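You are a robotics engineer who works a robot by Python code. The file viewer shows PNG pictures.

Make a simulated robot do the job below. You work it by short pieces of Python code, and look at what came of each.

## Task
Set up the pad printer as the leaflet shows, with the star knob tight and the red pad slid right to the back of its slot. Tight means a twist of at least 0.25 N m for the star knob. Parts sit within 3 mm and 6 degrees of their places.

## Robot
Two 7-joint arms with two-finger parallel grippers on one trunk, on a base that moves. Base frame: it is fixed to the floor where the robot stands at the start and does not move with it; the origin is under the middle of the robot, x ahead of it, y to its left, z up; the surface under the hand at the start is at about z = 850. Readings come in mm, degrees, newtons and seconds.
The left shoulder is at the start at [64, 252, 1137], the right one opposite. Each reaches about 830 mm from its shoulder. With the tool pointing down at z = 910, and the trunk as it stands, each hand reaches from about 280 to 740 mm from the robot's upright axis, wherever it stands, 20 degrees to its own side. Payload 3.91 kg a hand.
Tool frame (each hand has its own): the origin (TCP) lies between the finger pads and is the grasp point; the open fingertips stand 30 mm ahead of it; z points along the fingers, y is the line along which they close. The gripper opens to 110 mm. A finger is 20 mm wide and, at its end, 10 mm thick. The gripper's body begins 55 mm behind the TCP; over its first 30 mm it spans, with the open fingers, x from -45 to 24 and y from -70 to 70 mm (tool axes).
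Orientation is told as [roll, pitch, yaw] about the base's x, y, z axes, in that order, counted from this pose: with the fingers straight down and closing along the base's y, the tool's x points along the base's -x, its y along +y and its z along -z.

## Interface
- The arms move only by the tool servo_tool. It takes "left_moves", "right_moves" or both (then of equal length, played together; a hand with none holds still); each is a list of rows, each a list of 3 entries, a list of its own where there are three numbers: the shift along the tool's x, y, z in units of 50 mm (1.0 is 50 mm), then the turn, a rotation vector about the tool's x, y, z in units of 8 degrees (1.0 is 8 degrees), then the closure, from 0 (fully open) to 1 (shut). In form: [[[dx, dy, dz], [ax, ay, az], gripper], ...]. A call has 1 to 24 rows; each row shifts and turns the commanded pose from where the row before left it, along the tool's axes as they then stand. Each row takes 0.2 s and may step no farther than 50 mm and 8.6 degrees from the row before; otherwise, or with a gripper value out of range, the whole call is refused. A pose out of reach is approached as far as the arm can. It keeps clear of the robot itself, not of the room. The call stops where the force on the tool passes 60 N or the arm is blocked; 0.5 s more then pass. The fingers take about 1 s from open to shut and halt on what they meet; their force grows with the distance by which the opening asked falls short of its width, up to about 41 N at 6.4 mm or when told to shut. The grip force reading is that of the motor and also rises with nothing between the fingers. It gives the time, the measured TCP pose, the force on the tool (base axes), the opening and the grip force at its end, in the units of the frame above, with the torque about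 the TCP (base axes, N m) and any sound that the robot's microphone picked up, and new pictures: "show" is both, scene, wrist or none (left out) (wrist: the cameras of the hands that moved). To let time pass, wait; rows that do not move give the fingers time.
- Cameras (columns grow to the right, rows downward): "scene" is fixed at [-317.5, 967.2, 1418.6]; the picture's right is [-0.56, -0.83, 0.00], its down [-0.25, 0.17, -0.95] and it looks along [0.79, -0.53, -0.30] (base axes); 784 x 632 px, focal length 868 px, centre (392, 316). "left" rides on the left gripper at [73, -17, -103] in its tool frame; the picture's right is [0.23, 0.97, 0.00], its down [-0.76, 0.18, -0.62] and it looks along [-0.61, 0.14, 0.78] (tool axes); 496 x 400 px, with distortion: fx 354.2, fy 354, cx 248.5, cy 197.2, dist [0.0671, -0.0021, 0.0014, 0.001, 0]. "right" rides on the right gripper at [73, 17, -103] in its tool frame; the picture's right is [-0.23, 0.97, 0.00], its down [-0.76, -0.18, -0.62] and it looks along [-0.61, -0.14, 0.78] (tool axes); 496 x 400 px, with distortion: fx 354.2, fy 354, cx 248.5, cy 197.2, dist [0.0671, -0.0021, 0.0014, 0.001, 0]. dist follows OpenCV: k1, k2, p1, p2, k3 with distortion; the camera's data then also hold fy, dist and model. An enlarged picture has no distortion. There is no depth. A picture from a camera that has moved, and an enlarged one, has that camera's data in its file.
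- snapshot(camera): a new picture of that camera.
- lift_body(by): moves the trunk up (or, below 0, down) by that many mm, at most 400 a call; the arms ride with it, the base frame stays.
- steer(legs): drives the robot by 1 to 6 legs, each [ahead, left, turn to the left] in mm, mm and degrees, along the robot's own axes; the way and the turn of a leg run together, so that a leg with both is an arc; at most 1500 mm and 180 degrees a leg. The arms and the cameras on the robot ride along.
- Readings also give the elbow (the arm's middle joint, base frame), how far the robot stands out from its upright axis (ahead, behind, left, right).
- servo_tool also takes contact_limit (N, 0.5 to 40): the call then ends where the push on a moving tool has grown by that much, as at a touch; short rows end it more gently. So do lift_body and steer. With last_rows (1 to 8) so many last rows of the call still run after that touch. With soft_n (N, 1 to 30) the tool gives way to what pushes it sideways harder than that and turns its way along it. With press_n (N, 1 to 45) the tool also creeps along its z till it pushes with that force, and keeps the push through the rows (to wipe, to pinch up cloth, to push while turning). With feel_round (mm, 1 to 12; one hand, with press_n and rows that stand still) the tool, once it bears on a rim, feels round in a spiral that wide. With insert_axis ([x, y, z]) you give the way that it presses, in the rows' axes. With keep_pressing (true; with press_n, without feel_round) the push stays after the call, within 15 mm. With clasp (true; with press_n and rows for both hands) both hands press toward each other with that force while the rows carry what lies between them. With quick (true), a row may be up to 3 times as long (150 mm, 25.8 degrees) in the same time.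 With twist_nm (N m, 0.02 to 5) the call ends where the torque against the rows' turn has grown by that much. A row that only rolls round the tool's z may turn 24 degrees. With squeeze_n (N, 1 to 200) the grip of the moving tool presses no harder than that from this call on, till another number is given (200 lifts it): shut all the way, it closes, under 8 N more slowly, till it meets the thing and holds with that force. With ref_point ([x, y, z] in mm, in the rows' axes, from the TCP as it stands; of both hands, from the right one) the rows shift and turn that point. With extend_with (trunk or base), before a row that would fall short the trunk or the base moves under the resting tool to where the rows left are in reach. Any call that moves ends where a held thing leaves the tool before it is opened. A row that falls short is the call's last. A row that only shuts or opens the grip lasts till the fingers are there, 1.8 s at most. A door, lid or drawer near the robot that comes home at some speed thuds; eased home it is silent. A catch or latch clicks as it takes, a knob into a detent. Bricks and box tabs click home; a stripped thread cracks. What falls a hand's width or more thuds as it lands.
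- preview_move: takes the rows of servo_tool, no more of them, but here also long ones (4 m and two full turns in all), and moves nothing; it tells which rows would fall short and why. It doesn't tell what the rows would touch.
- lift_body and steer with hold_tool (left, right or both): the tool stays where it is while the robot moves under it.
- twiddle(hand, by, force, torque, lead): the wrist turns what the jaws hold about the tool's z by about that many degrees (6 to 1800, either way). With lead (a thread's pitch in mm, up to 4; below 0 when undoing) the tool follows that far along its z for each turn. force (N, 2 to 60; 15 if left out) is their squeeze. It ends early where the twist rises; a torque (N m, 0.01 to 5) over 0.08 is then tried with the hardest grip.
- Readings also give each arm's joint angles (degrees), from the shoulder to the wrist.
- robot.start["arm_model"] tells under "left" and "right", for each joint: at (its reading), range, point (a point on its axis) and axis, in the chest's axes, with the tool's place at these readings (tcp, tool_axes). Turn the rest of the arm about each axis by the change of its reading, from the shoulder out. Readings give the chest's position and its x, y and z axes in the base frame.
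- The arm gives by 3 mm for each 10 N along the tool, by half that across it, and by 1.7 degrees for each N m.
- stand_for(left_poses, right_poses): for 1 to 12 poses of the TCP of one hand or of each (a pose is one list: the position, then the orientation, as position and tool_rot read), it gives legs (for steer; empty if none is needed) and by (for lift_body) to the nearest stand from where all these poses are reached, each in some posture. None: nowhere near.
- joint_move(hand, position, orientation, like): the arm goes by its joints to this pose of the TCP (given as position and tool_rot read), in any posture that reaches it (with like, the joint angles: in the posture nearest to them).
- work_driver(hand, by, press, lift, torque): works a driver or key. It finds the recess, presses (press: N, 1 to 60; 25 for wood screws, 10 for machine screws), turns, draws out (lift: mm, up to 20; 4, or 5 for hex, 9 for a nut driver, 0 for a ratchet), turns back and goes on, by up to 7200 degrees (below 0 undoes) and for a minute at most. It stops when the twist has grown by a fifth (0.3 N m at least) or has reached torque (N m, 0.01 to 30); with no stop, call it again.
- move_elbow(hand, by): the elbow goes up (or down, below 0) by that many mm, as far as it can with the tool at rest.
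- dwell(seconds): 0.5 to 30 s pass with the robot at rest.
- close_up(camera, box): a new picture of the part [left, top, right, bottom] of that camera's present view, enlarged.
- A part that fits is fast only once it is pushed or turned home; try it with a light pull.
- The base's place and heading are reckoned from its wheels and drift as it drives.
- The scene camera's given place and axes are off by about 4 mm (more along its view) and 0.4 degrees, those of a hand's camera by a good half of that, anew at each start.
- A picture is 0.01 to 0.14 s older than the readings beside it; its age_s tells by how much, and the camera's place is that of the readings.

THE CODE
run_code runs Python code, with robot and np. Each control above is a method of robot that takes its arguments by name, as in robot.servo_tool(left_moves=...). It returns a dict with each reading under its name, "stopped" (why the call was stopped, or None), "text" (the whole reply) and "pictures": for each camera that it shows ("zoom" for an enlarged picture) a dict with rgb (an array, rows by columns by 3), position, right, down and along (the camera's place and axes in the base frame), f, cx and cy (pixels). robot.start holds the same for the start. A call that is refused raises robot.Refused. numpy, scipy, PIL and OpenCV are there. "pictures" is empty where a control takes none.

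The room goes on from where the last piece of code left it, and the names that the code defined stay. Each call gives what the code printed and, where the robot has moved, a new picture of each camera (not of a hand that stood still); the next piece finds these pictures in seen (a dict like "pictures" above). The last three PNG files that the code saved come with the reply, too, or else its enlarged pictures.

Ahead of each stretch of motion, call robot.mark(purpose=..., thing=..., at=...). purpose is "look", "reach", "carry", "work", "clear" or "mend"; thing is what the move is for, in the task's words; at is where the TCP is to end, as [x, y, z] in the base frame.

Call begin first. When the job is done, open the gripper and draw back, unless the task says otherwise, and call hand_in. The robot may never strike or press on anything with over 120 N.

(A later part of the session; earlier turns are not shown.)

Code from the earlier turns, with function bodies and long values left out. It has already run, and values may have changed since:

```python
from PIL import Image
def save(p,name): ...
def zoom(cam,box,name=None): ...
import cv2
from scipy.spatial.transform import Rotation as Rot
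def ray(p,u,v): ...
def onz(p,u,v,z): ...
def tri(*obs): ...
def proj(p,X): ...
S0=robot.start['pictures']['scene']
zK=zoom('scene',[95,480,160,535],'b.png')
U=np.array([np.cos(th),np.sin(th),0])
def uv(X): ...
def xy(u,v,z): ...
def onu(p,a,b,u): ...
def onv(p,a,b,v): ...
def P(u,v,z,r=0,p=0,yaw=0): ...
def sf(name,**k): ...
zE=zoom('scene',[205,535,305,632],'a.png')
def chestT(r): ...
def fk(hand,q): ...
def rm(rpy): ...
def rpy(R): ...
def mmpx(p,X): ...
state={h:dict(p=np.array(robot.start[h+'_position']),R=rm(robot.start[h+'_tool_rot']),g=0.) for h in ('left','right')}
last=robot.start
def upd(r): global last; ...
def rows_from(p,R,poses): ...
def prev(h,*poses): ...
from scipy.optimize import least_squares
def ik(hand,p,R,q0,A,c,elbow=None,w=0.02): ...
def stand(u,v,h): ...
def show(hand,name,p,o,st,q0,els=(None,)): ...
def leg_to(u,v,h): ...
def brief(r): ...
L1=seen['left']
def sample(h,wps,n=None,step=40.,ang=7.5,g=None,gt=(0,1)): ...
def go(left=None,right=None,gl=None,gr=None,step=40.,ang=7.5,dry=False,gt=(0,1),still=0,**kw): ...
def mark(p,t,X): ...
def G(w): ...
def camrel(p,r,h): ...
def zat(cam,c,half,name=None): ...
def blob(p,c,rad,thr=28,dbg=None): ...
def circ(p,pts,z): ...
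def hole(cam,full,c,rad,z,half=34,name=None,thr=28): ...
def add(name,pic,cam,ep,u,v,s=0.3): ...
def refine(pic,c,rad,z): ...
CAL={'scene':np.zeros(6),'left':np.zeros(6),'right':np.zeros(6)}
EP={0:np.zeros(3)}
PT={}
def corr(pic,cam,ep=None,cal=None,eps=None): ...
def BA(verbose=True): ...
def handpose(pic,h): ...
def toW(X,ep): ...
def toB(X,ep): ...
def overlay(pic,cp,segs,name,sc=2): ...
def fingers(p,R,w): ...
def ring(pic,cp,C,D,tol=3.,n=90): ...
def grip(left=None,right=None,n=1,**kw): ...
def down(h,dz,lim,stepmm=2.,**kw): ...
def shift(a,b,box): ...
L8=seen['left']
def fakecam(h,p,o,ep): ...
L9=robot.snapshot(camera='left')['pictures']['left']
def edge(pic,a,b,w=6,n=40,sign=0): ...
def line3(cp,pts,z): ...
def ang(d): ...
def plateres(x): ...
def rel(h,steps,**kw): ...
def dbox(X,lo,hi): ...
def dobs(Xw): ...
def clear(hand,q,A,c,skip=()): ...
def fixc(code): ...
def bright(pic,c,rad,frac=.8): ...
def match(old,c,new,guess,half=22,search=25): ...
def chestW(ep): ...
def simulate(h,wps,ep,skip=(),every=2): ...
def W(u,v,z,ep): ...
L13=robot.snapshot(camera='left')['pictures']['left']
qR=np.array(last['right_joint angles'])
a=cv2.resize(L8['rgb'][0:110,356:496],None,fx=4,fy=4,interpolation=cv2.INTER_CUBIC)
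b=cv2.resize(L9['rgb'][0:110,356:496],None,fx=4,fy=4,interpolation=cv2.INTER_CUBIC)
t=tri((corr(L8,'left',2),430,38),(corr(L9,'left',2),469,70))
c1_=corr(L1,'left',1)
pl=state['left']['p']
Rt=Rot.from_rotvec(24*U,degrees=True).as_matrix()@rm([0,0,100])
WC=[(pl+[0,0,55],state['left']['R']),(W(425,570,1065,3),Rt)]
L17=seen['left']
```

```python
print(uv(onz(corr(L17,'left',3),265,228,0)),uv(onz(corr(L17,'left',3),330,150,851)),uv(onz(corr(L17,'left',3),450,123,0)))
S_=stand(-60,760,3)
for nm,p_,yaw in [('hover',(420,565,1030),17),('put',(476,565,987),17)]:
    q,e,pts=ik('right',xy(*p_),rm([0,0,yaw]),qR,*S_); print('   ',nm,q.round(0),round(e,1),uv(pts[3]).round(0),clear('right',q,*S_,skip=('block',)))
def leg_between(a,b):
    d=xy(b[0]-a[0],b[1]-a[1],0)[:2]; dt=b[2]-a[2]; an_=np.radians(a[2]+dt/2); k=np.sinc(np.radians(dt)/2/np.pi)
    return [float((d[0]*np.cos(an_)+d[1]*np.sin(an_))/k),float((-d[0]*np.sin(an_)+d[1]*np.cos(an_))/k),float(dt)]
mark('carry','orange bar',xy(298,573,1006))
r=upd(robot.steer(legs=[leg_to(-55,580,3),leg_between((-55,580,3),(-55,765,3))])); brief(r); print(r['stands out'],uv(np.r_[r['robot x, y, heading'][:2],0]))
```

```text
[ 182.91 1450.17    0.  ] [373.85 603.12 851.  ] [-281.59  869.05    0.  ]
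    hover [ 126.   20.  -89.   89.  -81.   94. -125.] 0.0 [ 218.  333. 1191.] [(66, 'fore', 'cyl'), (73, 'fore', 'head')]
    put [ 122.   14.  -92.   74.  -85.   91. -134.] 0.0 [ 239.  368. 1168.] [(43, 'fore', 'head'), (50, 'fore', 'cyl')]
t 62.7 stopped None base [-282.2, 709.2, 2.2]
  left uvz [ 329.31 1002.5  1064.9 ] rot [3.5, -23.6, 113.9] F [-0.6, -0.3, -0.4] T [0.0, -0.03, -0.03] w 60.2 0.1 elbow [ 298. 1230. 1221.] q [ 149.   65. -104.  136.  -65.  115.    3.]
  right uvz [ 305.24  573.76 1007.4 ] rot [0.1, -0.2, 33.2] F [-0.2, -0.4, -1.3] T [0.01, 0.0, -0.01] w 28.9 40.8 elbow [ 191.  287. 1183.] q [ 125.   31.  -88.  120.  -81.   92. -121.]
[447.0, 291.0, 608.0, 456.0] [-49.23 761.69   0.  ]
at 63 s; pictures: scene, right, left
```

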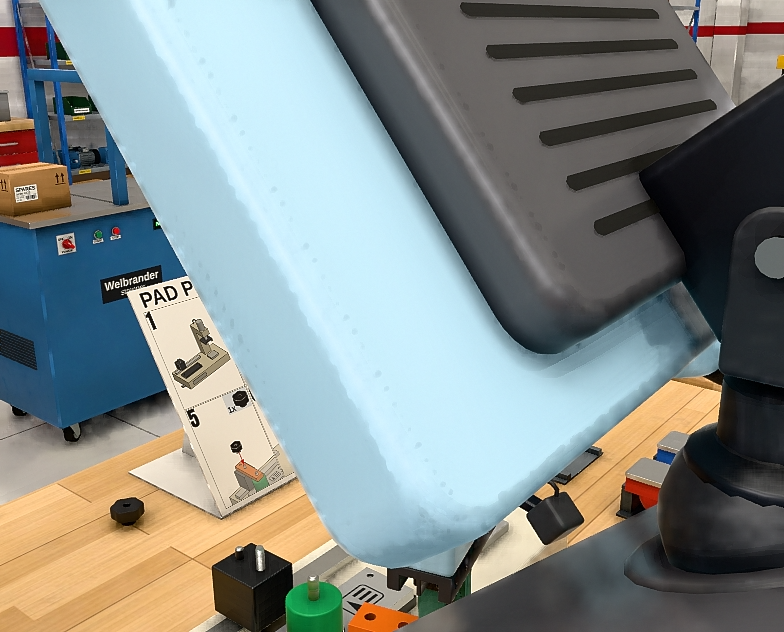

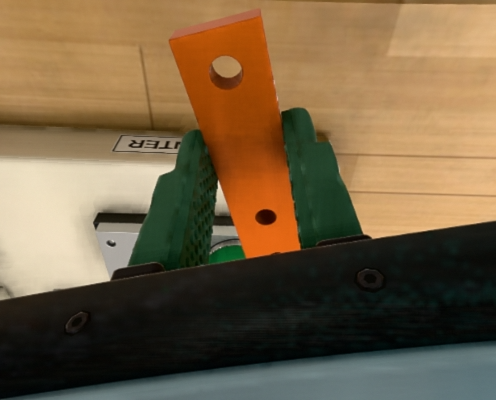

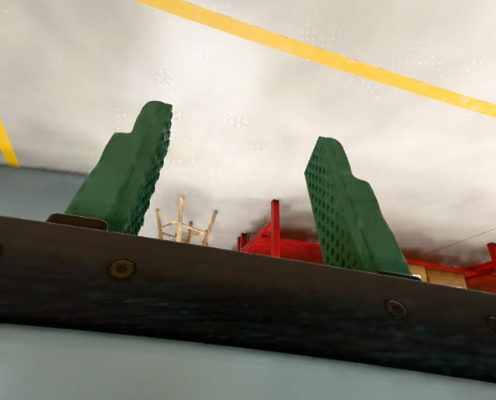

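```python
R13=seen['right'];S13=seen['scene']
zS1=zoom('scene',[215,530,425,632],'a.png')
zS2=zoom('scene',[335,585,425,632],'b.png')
zR9=zoom('right',[80,190,180,275],'c.png')
BH6=[hole('right',R13,c_,r_,last['right_position'][2]-18.5,half=40) for c_,r_ in [((226,72),23),((265.5,216.5),15)]]
ph,Rh=handpose(R13,'right')
def inhand(pic,h,px,zt):
    p,R=handpose(pic,h); o,d=ray(corr(pic,h),*px); o=R.T@(o-p); d=R.T@d; return o+d*(zt-o[2])/d[2]
for zt in (17,18,19,20):
    a,b=[inhand(h[0],'right',h[1],zt) for h in BH6]; print(zt,a,b,np.linalg.norm(a-b),np.degrees(np.arctan2((a-b)[1],(a-b)[0])))
```

```text
17 [30.88 -0.45 17.  ] [-35.34  -0.31  17.  ] 66.22734916993048 -0.1153562363428687
18 [30.56 -0.59 18.  ] [-36.23  -0.46  18.  ] 66.78583622717716 -0.11535623634286962
19 [30.23 -0.73 19.  ] [-37.12  -0.6   19.  ] 67.34432328442384 -0.11535623634287052
20 [29.9  -0.88 20.  ] [-38.01  -0.74  20.  ] 67.90281034167053 -0.11535623634286842
at 63 s; pictures: a.png, b.png, c.png
```

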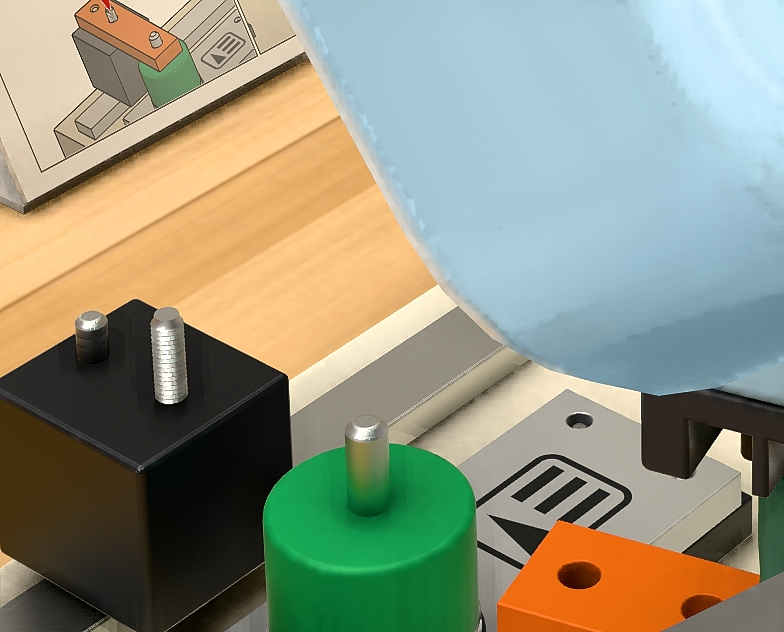

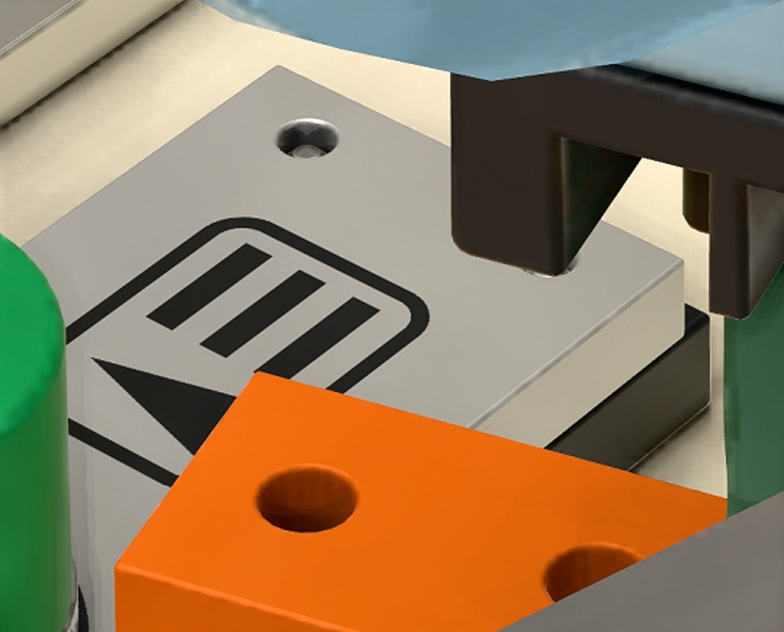

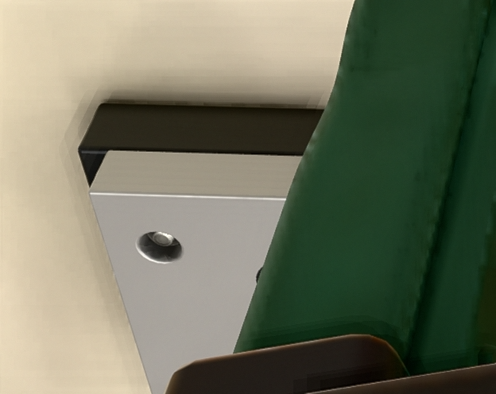

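```python
cr=corr(zR9,'right'); pbB=onz(cr,163,238,PT['pb'][2])
m,d,sd=line3(cr,edge(zR9,(96,193.5),(278,198.5),w=3),921.8); print('plate edge',ang(d),sd)
cR=corr(R13,'right'); m,d2_,sd=line3(cR,edge(R13,(4,124),(180,130),w=3),851); print('machine foot',ang(d2_),sd)
m,d3_,sd=line3(cR,edge(R13,(335,154),(492,158),w=3),851); print('seam',ang(d3_),sd)
m,d4,sd=line3(cR,edge(R13,(4,158),(160,166),w=4),900); print('machine top',ang(d4),sd)
e4=107.59-ang(d); t=PT['pb']-Rot.from_euler('z',e4,degrees=True).apply(pbB); EP[4]=np.array([t[0],t[1],e4]); print(EP[4],EP[3])
cs2=corr(zS2,'scene'); b3h=np.array([-63,-.4,16.6]); b3W=toW(ph+Rh@b3h,4); print('b3 by hand',uv(b3W),'scene',uv(onz(cs2,307.5,499,b3W[2])), ph-last['right_position'])
cs1=corr(zS1,'scene'); print('cup pin',uv(onz(cs1,366,420,PT['st'][2]-2.6)),onv(cs1,366,420,564.6),'stud',uv(onz(cs1,166,313,PT['st'][2])),uv(PT['st']),uv(PT['sp']))
```

```text
plate edge 107.57097610791726 0.011221306374738262
machine foot 108.6026353687493 1.3928089151489889
seam 107.12764371400966 1.2442846753409476
machine top 107.86386448503117 0.18802166950280672
[-3.92 -5.8   0.02] [-4.29 -3.88 -0.46]
b3 by hand [360.84 585.91 991.18] scene [361.12 588.39 991.18] [0.36 0.27 0.35]
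cup pin [445.22 563.66 978.67] [444.29 564.6  979.58] stud [509.75 564.59 981.27] [509.55 564.64 981.27] [537.55 564.26 968.96]
at 63 s; pictures: none, as the robot has not moved
```

```python
yawT=17.6-EP[4][2]+0.1; Rt=rm([0,0,yawT])
b2h=np.array([-35,-.4,16.6]); tH=toB(PT['st']+[0,0,18.5],4)-Rt@b2h; print(uv(tH))
WB=[(W(365,570,1026,4),[0,0,26]),(tH-40*U+[0,0,10],[0,0,19]),(tH,Rt)]
simulate('right',WB,4,skip=('block',)); go(right=WB,dry=True)
mark('carry','orange bar',tH-[0,0,30])
r=go(right=WB,step=22,ang=4,still=1)
R14=robot.snapshot(camera='right')['pictures']['right']; print(clear('right',np.array(last['right_joint angles']),*chestW(4),skip=('block',)))
zS3=zoom('scene',[215,495,345,600],'a.png'); zb1=zat('right',(226,72),30,'b.png'); zb2=zat('right',(265,216),24,'c.png')
```

```text
[ 480.26  569.36 1016.37]
[ 318.  570. 1015.] [ 126.   29.  -88.  116.  -80.   92. -122.] 0.0 [ 191.  289. 1186.] [(104, 'fore', 'cyl'), (106, 'fore', 'head')]
[ 392.  568. 1026.] [ 126.   23.  -88.   98.  -81.   94. -125.] 0.0 [ 213.  318. 1190.] [(74, 'fore', 'cyl'), (79, 'fore', 'head')]
[ 460.  565. 1021.] [ 125.   16.  -90.   80.  -82.   94. -132.] 0.0 [ 235.  355. 1186.] [(53, 'fore', 'cyl'), (59, 'fore', 'head')]
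[ 475.  565. 1016.] [ 125.   14.  -90.   75.  -83.   94. -134.] 0.0 [ 240.  366. 1183.] [(50, 'fore', 'cyl'), (54, 'fore', 'head')]
6 rows: every row is in reach
t 65.0 stopped None base [-282.3, 709.4, 2.2]
  left uvz [ 329.18 1002.44 1065.  ] rot [3.5, -23.7, 113.9] F [-0.2, 0.9, 0.8] T [0.03, 0.02, -0.01] w 60.2 0.1 elbow [ 299. 1229. 1220.] q [ 150.   65. -103.  136.  -64.  115.    4.]
  right uvz [ 481.01  568.48 1016.8 ] rot [-0.5, 0.1, 17.5] F [-0.6, -0.6, -1.4] T [-0.04, -0.02, 0.0] w 28.9 41.7 elbow [ 248.  369. 1182.] q [ 126.   14.  -90.   75.  -83.   94. -134.]
  > right joints allow a turn about the tool's z of: [310.0, -30.0]
[(50, 'fore', 'cyl'), (53, 'fore', 'head')]
at 65 s; pictures: scene, right, a.png, b.png, c.png
```

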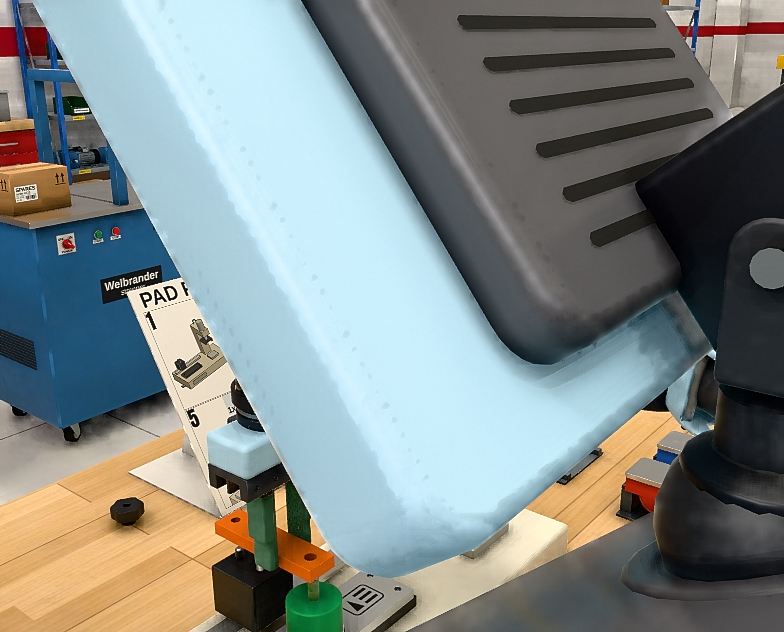

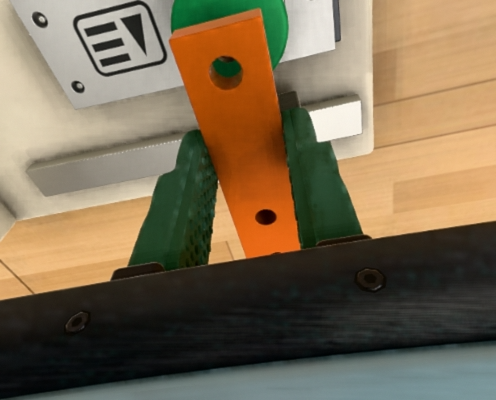

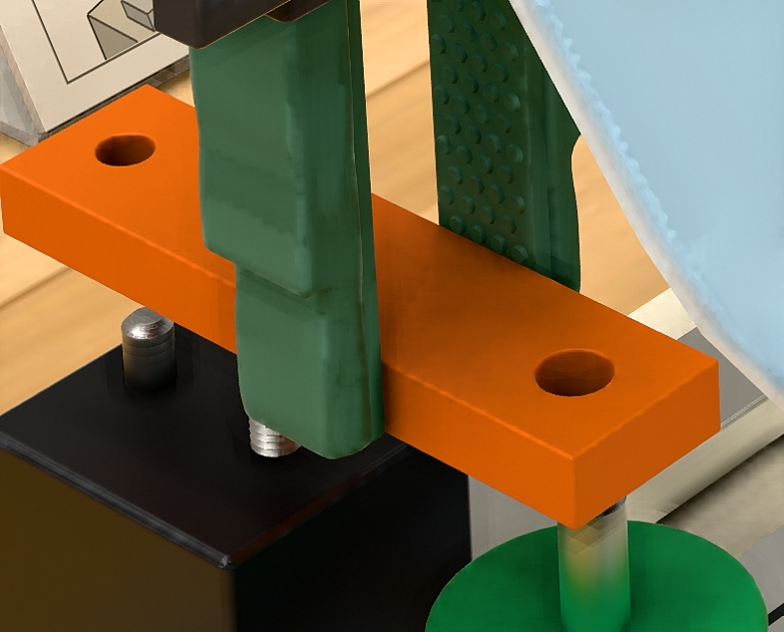

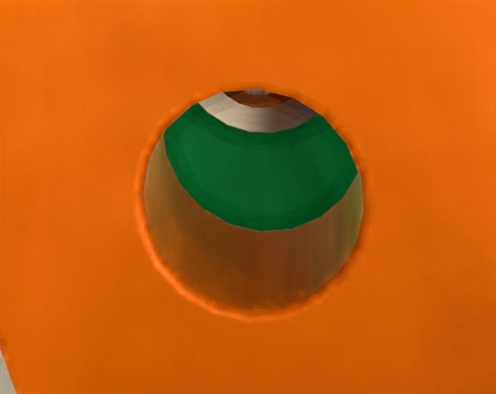

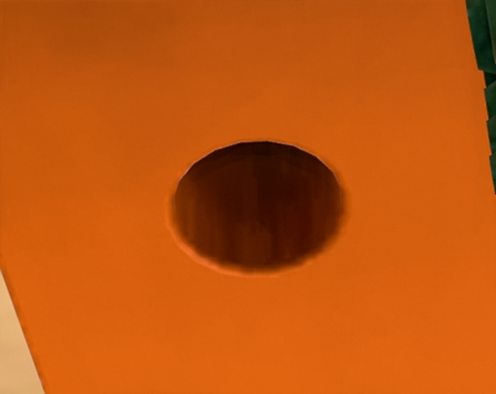

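```python
ph,Rh=handpose(R14,'right'); print('off',ph-last['right_position'],rpy(Rh))
zq=zoom('right',[20,0,175,115],'a.png')
cb1=corr(zb1,'right',4);cb2=corr(zb2,'right',4);cs3=corr(zS3,'scene')
zt=toW(ph+Rh@np.array([31,0,16.6]),4)[2]
h1=refine(zb1,(254,201),135,zt); h2=refine(zb2,(258,207),105,zt); print(h1,h2)
t=tri((cb1,254,201),(cs3,574,373)); print('b1 tri',uv(t[0]),t[1],zt)
for z_ in (zt,t[0][2]):
    B1=onz(cb1,254,201,z_);B2=onz(cb2,258,207,z_); print('hand cam b1,b2',uv(B1),uv(B2),np.linalg.norm(B1-B2),ang(B2-B1))
    s1,s3=onz(cs3,574,373,z_),onz(cs3,125,150,z_); print('scene b1,b3',uv(s1),uv(s3),np.linalg.norm(s1-s3),ang(s3-s1))
X=np.array([onz(cb1,*a,977) for a in [(199,103),(214,118),(240,130),(270,133),(296,126),(315,114)]])
s2=least_squares(lambda x:np.hypot(X[:,0]-x[0],X[:,1]-x[1])-5.0,B1[:2]); print('cup pin hand cam',uv(np.r_[s2.x,977]),s2.fun)
print('thick',onv(cs3,574,457,550.5),onv(cs3,576,527,550.5))
```

```text
off [-0.55  0.51 -2.25] [-0.39  0.05 17.56]
[250.63 207.5 ] [257.92 207.99]
b1 tri [444.69 565.38 997.61] [0.98, 0.98] 997.9802999619853
hand cam b1,b2 [443.77 564.85 997.98] [509.78 564.39 997.98] 66.0151932816727 17.599010361791503
scene b1,b3 [445.22 566.21 997.98] [538.58 565.6  997.98] 93.36198531762089 17.6248992207626
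hand cam b1,b2 [443.89 564.8  997.61] [510.11 564.33 997.61] 66.2220701305853 17.599010361791407
scene b1,b3 [445.61 565.81 997.61] [539.05 565.2  997.61] 93.44410293090142 17.62489922076258
cup pin hand cam [442.09 564.47 977.  ] [-0.07  0.03  0.03  0.03 -0.01 -0.05]
thick [461.4  550.5  968.89] [461.52 550.5  956.9 ]
at 65 s; pictures: a.png
```

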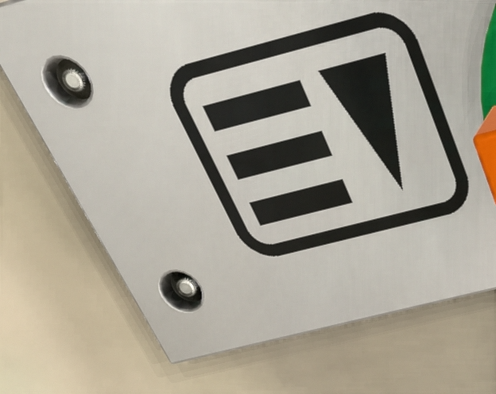

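```python
cq=corr(zq,'right',4)
print('pins',uv(onz(cq,72,79,PT['pb'][2])),uv(onz(cq,186,287,PT['pb'][2])),uv(PT['pb']),uv(PT['pa']))
def mv(pic,x):
    q=dict(pic); Rr=Rot.from_rotvec(x[3:6],degrees=True).as_matrix(); q.update(position=pic['position']+x[:3],right=Rr@pic['right'],down=Rr@pic['down'],along=Rr@pic['along']); return q
def perp(pic,px,X):
    o,d=ray(pic,*px); e=X-o; return e-d*(e@d)
def fb(x):
    b1=x[6:9]; dv=np.array([np.cos(np.radians(x[9])),np.sin(np.radians(x[9])),0]); cupp=np.r_[x[10:12],978.7]
    r_=[perp(mv(cq,x),(72,79),PT['pb'])/.25,perp(mv(cq,x),(186,287),PT['pa'])/.25,perp(mv(cb1,x),(253,203),b1)/.15,perp(mv(cb2,x),(258,207),b1+66*dv)/.15,
        perp(cs3,(574,373),b1)/.15,perp(cs3,(125,150),b1+93.8*dv)/.15,perp(cs1,(366,420),cupp)/.3,
        [(np.linalg.norm((onz(mv(cb1,x),*a,976.7)-cupp)[:2])-5)/.2 for a in [(199,103),(214,118),(240,130),(270,133),(296,126),(315,114)]],x[:3]/3,x[3:6]/.25]
    return np.concatenate(r_)
s=least_squares(fb,np.r_[np.zeros(6),B1,17.6,B1[:2]]); print(s.x[:6],np.sqrt((s.fun**2).mean()))
b1=s.x[6:9]; dv=np.array([np.cos(np.radians(s.x[9])),np.sin(np.radians(s.x[9])),0])
print('b1',uv(b1),'cup pin',uv(np.r_[s.x[10:12],978.7])); print('b2',uv(b1+66*dv),'stud',uv(PT['st'])); print('b3',uv(b1+93.8*dv),'pin',uv(PT['sp']),s.x[9])
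```

```text
pins [423.64 471.15 919.71] [457.76 471.08 919.71] [425.97 471.05 919.71] [459.87 470.7  919.75]
[ 3.39  1.02 -0.94 -0.21  0.18 -0.15] 0.4202719326941372
b1 [447.2  564.17 996.1 ] cup pin [444.79 564.04 978.7 ]
b2 [513.2  563.71 996.1 ] stud [509.55 564.64 981.27]
b3 [541.   563.52 996.1 ] pin [537.55 564.26 968.96] 17.603135939195976
at 65 s; pictures: none, as the robot has not moved
```

```python
p0=state['right']['p'].copy()
mark('carry','orange bar',p0+xy(-2.9,.5,-27))
r=rel('right',[(xy(-2.9,0.6,-1.2),0.4*U),([0,0,0],)])
print(uv(state['right']['p']-p0))
zS4=zoom('scene',[215,495,345,600],'a.png'); zb1b=zat('right',(226,72),30,'b.png'); zq2=zoom('right',[20,0,175,115])
m1=match(zS3,(574,373),zS4,(574,373),half=50,search=45); m3=match(zS3,(125,150),zS4,(125,150),half=36,search=45); qb=match(zq,(72,79),zq2,(72,79));qa=match(zq,(186,287),zq2,(186,287)); print(m1,m3,qb,qa)
```

```text
t 65.7 stopped None base [-282.3, 709.4, 2.2]
  left uvz [ 329.25 1002.31 1065.  ] rot [3.5, -23.6, 113.9] F [0.5, -0.1, -0.3] T [0.03, -0.01, -0.02] w 60.2 0.0 elbow [ 299. 1229. 1220.] q [ 150.   65. -103.  136.  -64.  115.    4.]
  right uvz [ 476.    570.85 1015.3 ] rot [0.4, -0.1, 17.6] F [-0.5, -0.5, -1.0] T [0.0, 0.02, 0.01] w 28.9 40.5 elbow [ 242.  367. 1180.] q [ 125.   14.  -90.   77.  -82.   93. -133.]
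  > right joints allow a turn about the tool's z of: [310.0, -40.0]
[-5.01  2.37 -1.5 ]
(array([588, 390]), 0.9822008013725281) (array([137, 164]), 0.993095874786377) (array([ 67, 104]), 0.7318569421768188) (array([183, 312]), 0.9681180119514465)
at 66 s; pictures: scene, right, a.png, b.png
```

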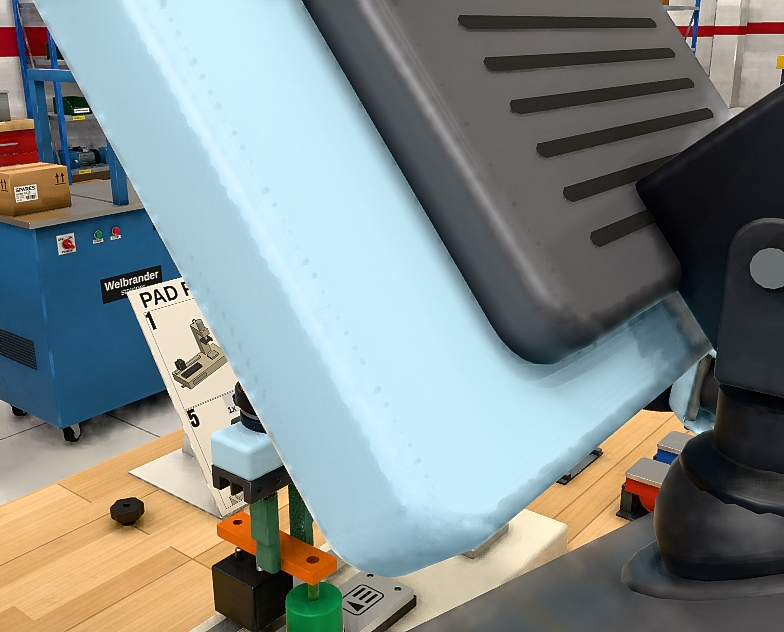

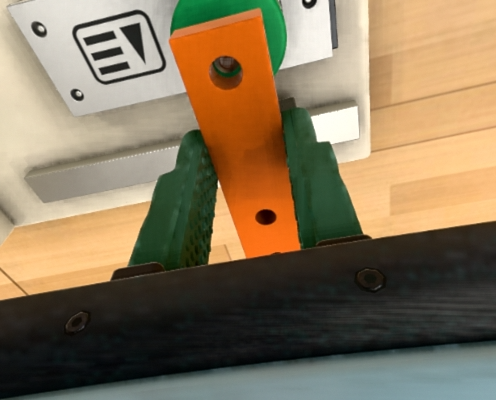

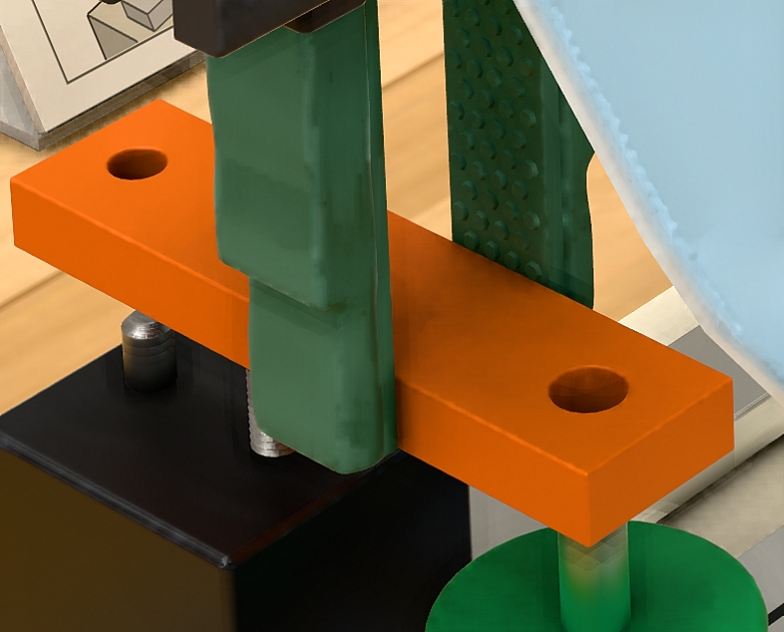

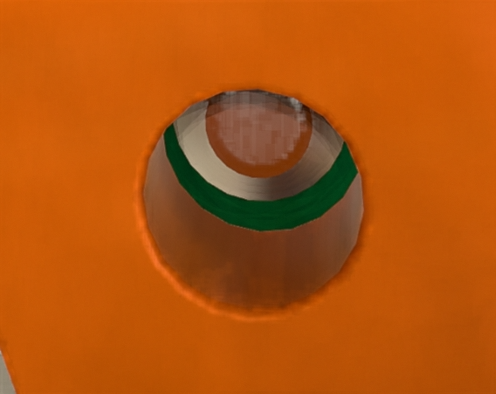

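```python
qb=match(zq,(72,79),zq2,(67,108));qa=match(zq,(186,287),zq2,(183,314)); print(qb,qa)
cq2=corr(zq2,'right',4);cb1b=corr(zb1b,'right',4);cs4=corr(zS4,'scene'); zb2b=zat('right',(265,216),24); cb2b=corr(zb2b,'right',4)
def fb2(x):
    b1=x[6:9]; dv=np.array([np.cos(np.radians(x[9])),np.sin(np.radians(x[9])),0]); cupp=np.r_[x[10:12],978.7]
    r_=[perp(mv(cq2,x),qb[0],PT['pb'])/.25,perp(mv(cq2,x),qa[0],PT['pa'])/.25,perp(mv(cb1b,x),(253,203),b1)/.15,perp(mv(cb2b,x),(258,207),b1+66*dv)/.15,
        perp(cs4,m1[0],b1)/.15,perp(cs4,m3[0],b1+93.8*dv)/.15,perp(cs1,(366,420),cupp)/.3,
        [(np.linalg.norm((onz(mv(cb1b,x),*a,976.7)-cupp)[:2])-5)/.2 for a in [(174,127),(190,165),(220,192),(255,201),(290,197),(325,175),(343,143)]],x[:3]/3,x[3:6]/.25]
    return np.concatenate(r_)
s=least_squares(fb2,s.x); print(s.x[:6],np.sqrt((s.fun**2).mean()))
b1=s.x[6:9]; dv=np.array([np.cos(np.radians(s.x[9])),np.sin(np.radians(s.x[9])),0])
print('b1',uv(b1),'cup pin',uv(np.r_[s.x[10:12],978.7])); print('b2',uv(b1+66*dv),'stud',uv(PT['st'])); print('b3',uv(b1+93.8*dv),'pin',uv(PT['sp']),s.x[9])
```

```text
(array([ 68, 108]), 0.982022762298584) (array([183, 313]), 0.9884291887283325)
[ 3.2   1.82 -2.9  -0.19  0.19 -0.2 ] 0.48600923387785905
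b1 [443.73 565.03 995.3 ] cup pin [444.86 564.1  978.7 ]
b2 [509.72 564.5  995.3 ] stud [509.55 564.64 981.27]
b3 [537.52 564.28 995.3 ] pin [537.55 564.26 968.96] 17.542835584756553
at 66 s; pictures: 188_zoom.png
```

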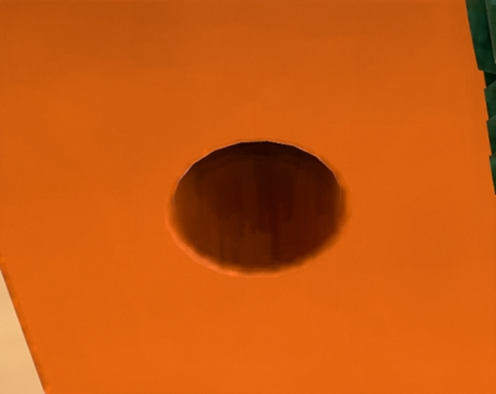

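```python
p0=state['right']['p'].copy()
mark('carry','orange bar',p0+[0,0,-26])
r=rel('right',[(xy(0.2,-0.2,-1.5),)]+[([0,0,-2.],)]*4+[([0,0,-2.5],)]*9,contact_limit=10)
print(uv(state['right']['p']-p0))
zS5=zoom('scene',[205,515,345,632],'a.png'); zz=zoom('right',[160,0,330,260],'b.png')
```

```text
t 69.3 stopped stopped in row 14 (right hand): the force on the tool changed by as much as was asked; the commanded pose now lies on the row's line, as far along as the tool got base [-282.3, 709.4, 2.2]
  left uvz [ 329.06 1002.38 1065.1 ] rot [3.5, -23.6, 113.9] F [0.0, -0.7, -0.6] T [-0.01, 0.02, -0.04] w 60.2 0.2 elbow [ 299. 1229. 1220.] q [ 150.   65. -103.  136.  -64.  115.    4.]
  right uvz [476.8  569.11 988.6 ] rot [0.1, -0.5, 17.6] F [0.3, 0.4, 0.7] T [-0.05, -0.05, -0.01] w 28.9 41.0 elbow [ 245.  365. 1167.] q [ 123.   15.  -91.   78.  -85.   91. -132.]
  > right joints allow a turn about the tool's z of: [310.0, -40.0]
  > stopped in row 14 (right hand): the force on the tool changed by as much as was asked; the commanded pose now lies on the row's line, as far along as the tool got
[  0.8   -1.73 -26.7 ]
at 69 s; pictures: scene, right, a.png, b.png
```

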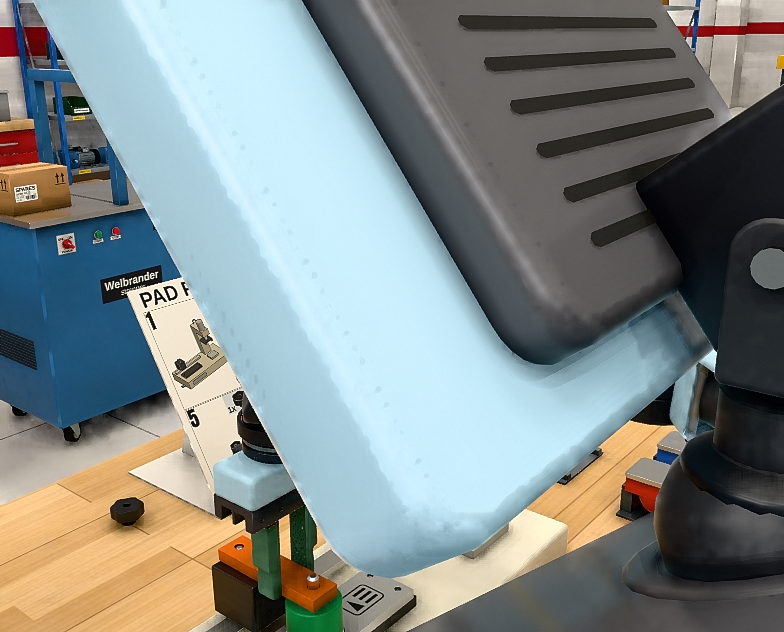

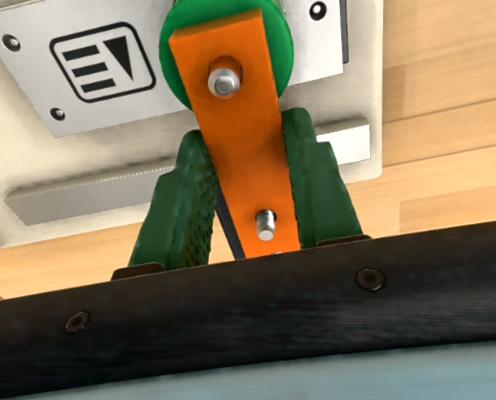

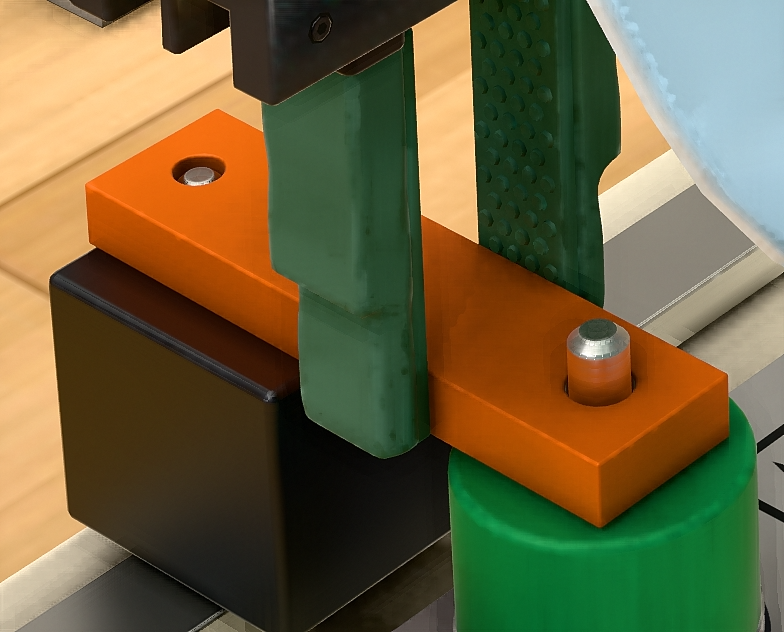

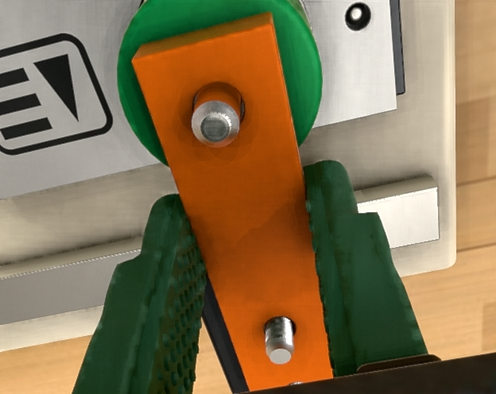

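```python
mark('clear','orange bar',state['right']['p']+[0,0,50])
r=rel('right',[([0,0,0],None,G(38)),([0,0,0],None,G(46))])
Image.fromarray(cv2.resize(L13['rgb'][100:260,0:200],None,fx=4,fy=4,interpolation=cv2.INTER_CUBIC)).save('a.png')
cS=corr(S0,'scene'); c13=corr(L13,'left',3)
print('leaflet corner',uv(onz(c13,158,174,851)),uv(onz(cS,222,517,851)))
lo=onz(cS,222,517,851); lr=onz(cS,350,457,851); dl=(lr-lo)/np.linalg.norm(lr-lo); print(ang(dl))
o,d=ray(cS,127,293); top=o+d*((lo-o)@dl)/(d@dl); print('top',uv(top))
cK=corr(zK,'scene'); knobW=onz(cK,405,497,851); print('knob',uv(knobW),onv(cK,384,287,uv(knobW)[1]))
zk=uv(onv(cK,384,287,uv(knobW)[1])*0+0)
kt=xy(*onv(cK,384,287,uv(knobW)[1]))
for px in [(300,383),(510,345),(570,255),(470,199),(285,228),(200,320)]:
    e=onz(cK,*px,kt[2])-kt; print(round(ang(e),1),round(np.linalg.norm(e),1))
cE=corr(zE,'scene'); prof=zE['rgb'][108:226,420:436].astype(float).mean((1,2)); prof-=np.convolve(prof,np.ones(15)/15,'same'); F=np.abs(np.fft.rfft(prof[8:-8]*np.hanning(len(prof)-16),4096)); k=np.argmax(F[200:])+200; per=4096/k
print('pitch',per*(onv(cE,425,110,564.6)[2]-onv(cE,430,220,564.6)[2])/110, per*(PT['st'][2]-PT['k1'][2])/(220-76))
```

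```text
t 69.8 stopped None base [-282.3, 709.4, 2.2]
  left uvz [ 329.21 1002.54 1065.  ] rot [3.5, -23.6, 113.9] F [0.1, 1.0, 0.4] T [-0.01, 0.01, 0.02] w 60.2 0.1 elbow [ 299. 1229. 1220.] q [ 150.   65. -103.  136.  -64.  115.    4.]
  right uvz [477.05 569.24 988.5 ] rot [0.1, 0.1, 17.6] F [-0.3, -0.2, 0.3] T [0.0, 0.0, -0.02] w 45.7 0.0 elbow [ 244.  366. 1166.] q [ 123.   14.  -91.   77.  -84.   92. -133.]
  > right joints allow a turn about the tool's z of: [310.0, -40.0]
leaflet corner [742.33 423.76 851.  ] [745.37 413.76 851.  ]
-77.25515414171383
top [ 920.92  397.62 1102.15]
knob [823.61 493.43 851.  ] [823.18 493.43 876.32]
137.1 19.3
-158.9 20.2
-103.7 18.9
-45.9 18.5
15.6 18.5
77.2 18.5
pitch 1.2697352857504236 1.3179761726649069
at 70 s; pictures: scene, right, a.png
```

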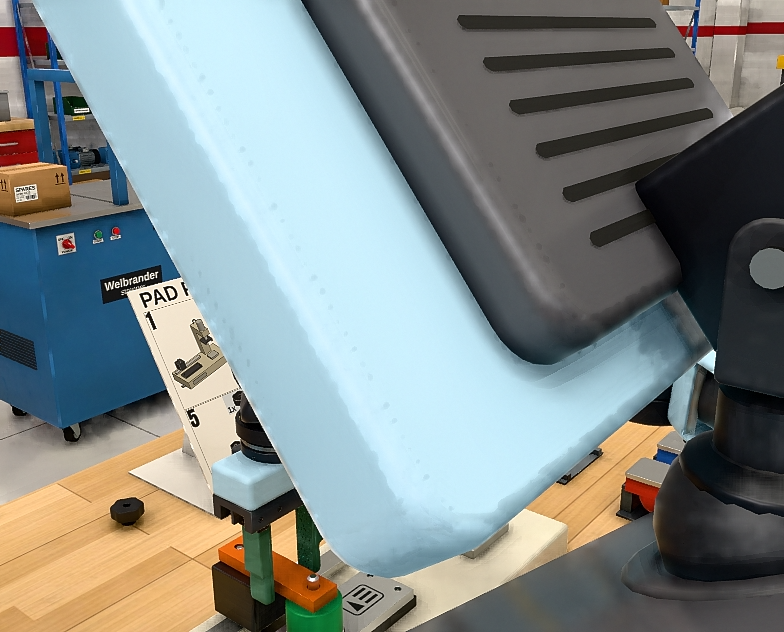

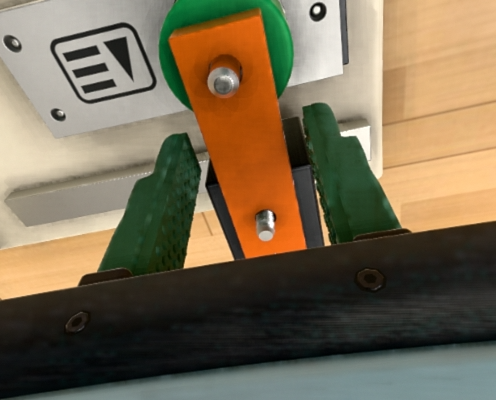

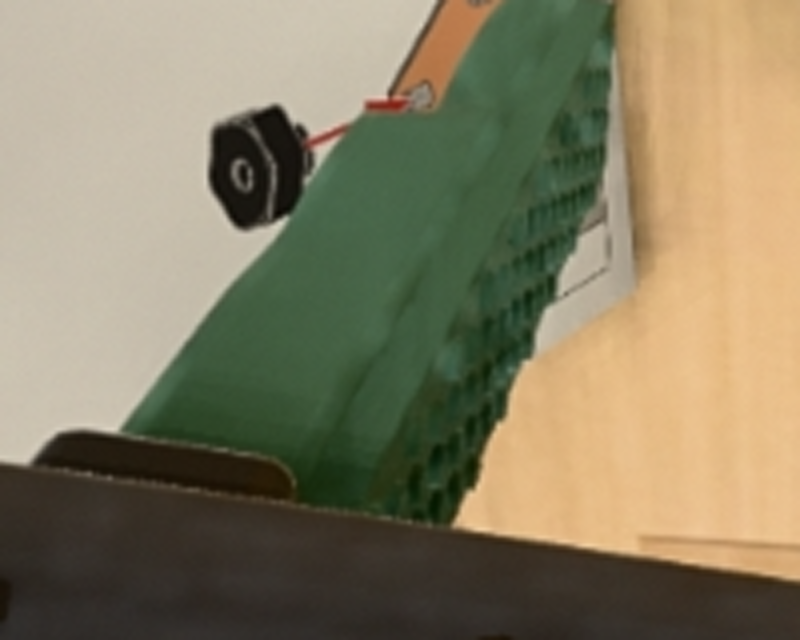

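```python
pr=state['right']['p']
WR=[(pr+[0,0,45],state['right']['R']),(xy(400,565,1045),[0,0,20]),(xy(295,560,1035),[0,0,25])]
WL=[(xy(398,1080,1045),[0,0,41])]
go(left=WL,right=WR,dry=True)
mark('clear','orange bar',WR[-1][0])
r=go(left=WL,right=WR,step=30,gl=G(64))
if not r['stopped']:
    mark('reach','star knob',xy(560,560,1045))
    r=upd(robot.steer(legs=[leg_to(-50,590,2),leg_between((-50,590,2),(25,455,-22))])); brief(r); print(r['stands out'],uv(np.r_[r['robot x, y, heading'][:2],0]))
```

```text
12 rows: every row is in reach
t 72.9 stopped None base [-282.3, 709.4, 2.2]
  left uvz [ 399.03 1079.21 1044.7 ] rot [0.1, 0.0, 40.9] F [-0.1, -0.3, 0.1] T [0.01, 0.0, 0.02] w 64.0 0.0 elbow [ 207. 1303. 1145.] q [ 141.   89.  -94.  126.  -78.  106. -102.]
  right uvz [ 295.61  559.64 1035.2 ] rot [0.0, -0.3, 24.8] F [-0.2, -0.8, 0.7] T [-0.04, 0.02, 0.01] w 45.7 0.0 elbow [ 178.  275. 1189.] q [ 128.   34.  -85.  122.  -76.   94. -114.]
  > left joints allow a turn about the tool's z of: [70.0, -270.0]
  > right joints allow a turn about the tool's z of: [300.0, -60.0]
t 76.6 stopped None base [-111.8, 448.4, -21.3]
  left uvz [ 561.73  566.75 1043.8 ] rot [0.3, 0.1, 17.4] F [-0.1, -0.2, -0.1] T [0.0, 0.0, 0.03] w 64.0 0.1 elbow [ 475.  849. 1147.] q [ 141.   89.  -94.  126.  -78.  106. -102.]
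  right uvz [ 258.93  133.84 1034.2 ] rot [0.2, -0.3, 1.5] F [-0.1, 0.3, 0.1] T [-0.01, -0.04, -0.01] w 45.7 0.1 elbow [  39.  -82. 1190.] q [ 128.   34.  -85.  122.  -76.   94. -114.]
[442.0, 292.0, 651.0, 475.0] [ 32.24 461.     0.  ]
at 77 s; pictures: scene, right, left
```

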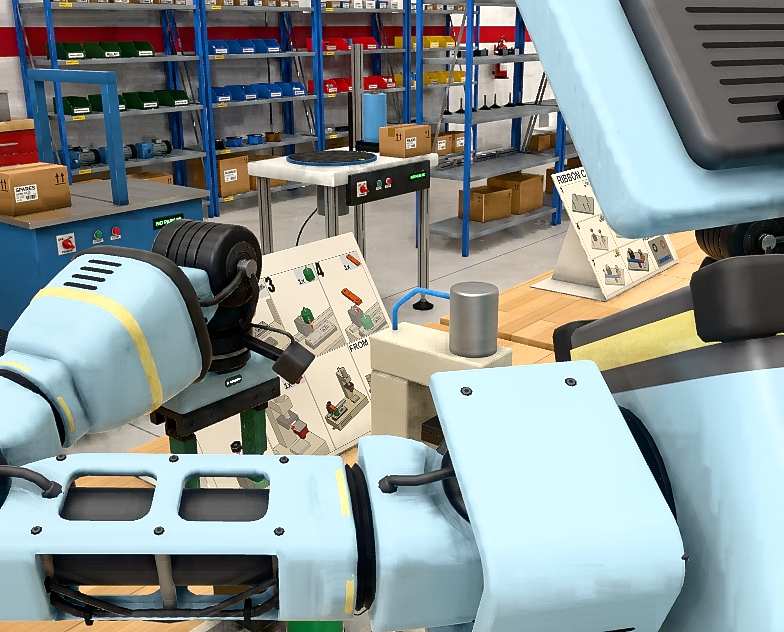

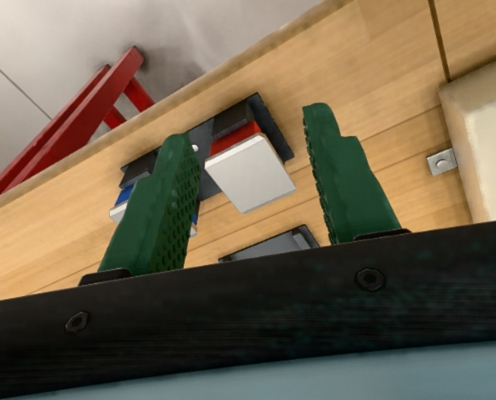

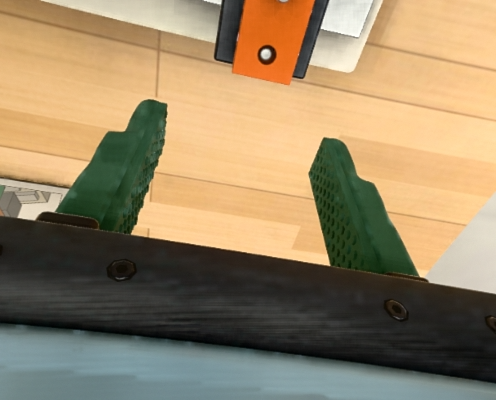

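```python
L18=seen['left'];R15=seen['right']
zs=zat('left',(266,50),40,'a.png'); zR10=zoom('right',[185,90,320,220],'b.png')
q=bright(zs,proj(zs,onz(L18,266,54,969)),40); print(q)
EP[5]=EP[4].copy()
for k in ('p1','p2','p3','p4'): print(k,proj(corr(zR10,'right',5),PT[k]))
```

```text
[249.75 197.01]
p1 [283.66 135.5 ]
p2 [101.85 227.17]
p3 [207.22 363.63]
p4 [375.62 289.34]
at 77 s; pictures: a.png, b.png
```

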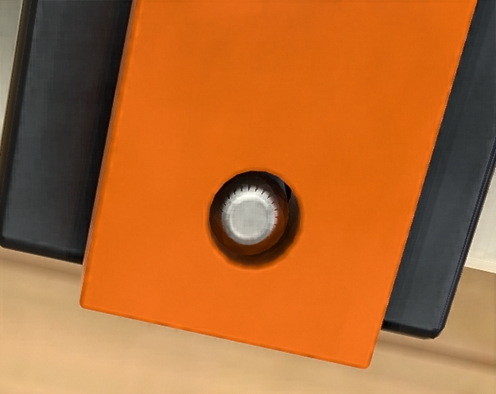

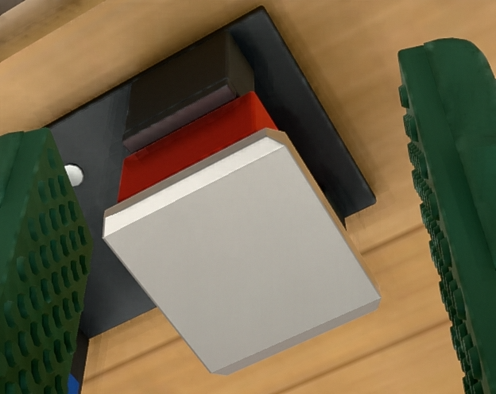

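```python
add('sp',zs,'left',5,250,216,.25)
for nm,c_ in [('p1',(285,147)),('p2',(104,238)),('p3',(212,373)),('p4',(380,297))]: add(nm,zR10,'right',5,*c_,.4)
BA(False); print(EP[5],CAL)
yk=16-EP[5][2]
WK=[(W(690,530,1015,5),[0,0,yk]),(W(795,503,950,5),[0,0,yk])]
simulate('left',WK+[(W(823.5,493.5,888,5),[0,0,yk])],5,every=1); go(left=WK+[(W(823.5,493.5,888,5),[0,0,yk])],dry=True)
mark('reach','star knob',W(823.5,493.5,888,5))
r=go(left=WK,step=32,gl=G(60))
L19=robot.snapshot(camera='left')['pictures']['left']
c_=proj(corr(L19,'left',5),knobW+[0,0,25]); print(c_); zk1=zat('left',c_,55,'a.png')
```

```text
rms 0.4358200712673442 worst [('pb', 'left', 0, array([0.5, 2. ])), ('p2', 'scene', 0, array([1.7, 0.8])), ('pa', 'left', 0, array([0.3, 1.2])), ('k3', 'scene', 0, array([-0.6, -1.1]))]
[-9.18 -2.18 -0.86] {'scene': array([-0.86, -0.98,  1.51, -0.48, -0.17,  0.06]), 'left': array([ 1.23, -0.49, -1.14,  0.03,  0.23,  0.12]), 'right': array([ 0.47,  1.48,  3.39, -0.03, -0.06,  0.12])}
[ 580.  555. 1042.] [ 140.   87.  -95.  122.  -79.  105. -105.] 0.0 [ 483.  835. 1148.] [(115, 'body', 'block'), (123, 'body', 'head')]
[ 617.  547. 1036.] [ 139.   84.  -96.  114.  -81.  103. -110.] 0.0 [ 496.  820. 1153.] [(118, 'body', 'block'), (121, 'body', 'head')]
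[ 653.  539. 1027.] [ 137.   80.  -97.  106.  -83.  101. -115.] 0.0 [ 508.  804. 1157.] [(128, 'cam', 'block'), (129, 'body', 'block')]
[ 688.  531. 1016.] [ 135.   76.  -99.   98.  -85.   98. -120.] 0.0 [ 520.  785. 1161.] [(126, 'cam', 'block'), (128, 'cam', 'head')]
[ 723.  522. 1002.] [ 133.   72. -100.   89.  -85.   95. -125.] 0.0 [ 532.  763. 1162.] [(92, 'body', 'leaf'), (131, 'cam', 'block')]
[757. 514. 983.] [ 130.   67. -100.   79.  -85.   92. -130.] 0.0 [ 544.  737. 1160.] [(54, 'body', 'leaf'), (106, 'wrist', 'leaf')]
[786. 506. 960.] [ 126.   62. -101.   69.  -85.   89. -135.] 0.0 [ 554.  709. 1154.] [(25, 'body', 'leaf'), (74, 'wrist', 'leaf')]
[807. 499. 932.] [ 122.   58. -101.   61.  -84.   85. -139.] 0.0 [ 561.  686. 1144.] [(18, 'body', 'leaf'), (50, 'wrist', 'leaf')]
[819. 495. 904.] [ 119.   55. -101.   55.  -83.   82. -142.] 0.0 [ 565.  667. 1132.] [(17, 'body', 'leaf'), (35, 'wrist', 'leaf')]
[824. 494. 888.] [ 117.   53. -101.   52.  -83.   81. -144.] 0.0 [ 567.  658. 1124.] [(13, 'body', 'leaf'), (30, 'wrist', 'leaf')]
10 rows: every row is in reach
t 78.9 stopped None base [-111.5, 448.2, -21.3]
  left uvz [797.73 513.21 951.7 ] rot [-0.3, 0.2, 16.8] F [0.1, -0.1, -1.3] T [0.01, -0.02, -0.02] w 60.5 0.1 elbow [ 559.  706. 1154.] q [ 125.   61. -101.   66.  -84.   87. -137.]
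  right uvz [ 259.02  134.12 1034.6 ] rot [0.1, -0.3, 1.5] F [0.0, -0.1, -0.1] T [-0.02, -0.04, -0.02] w 45.7 0.0 elbow [  39.  -82. 1190.] q [ 128.   34.  -85.  122.  -76.   95. -114.]
  > left joints allow a turn about the tool's z of: [30.0, -310.0]
[221.2  140.52]
at 79 s; pictures: scene, left, a.png
```

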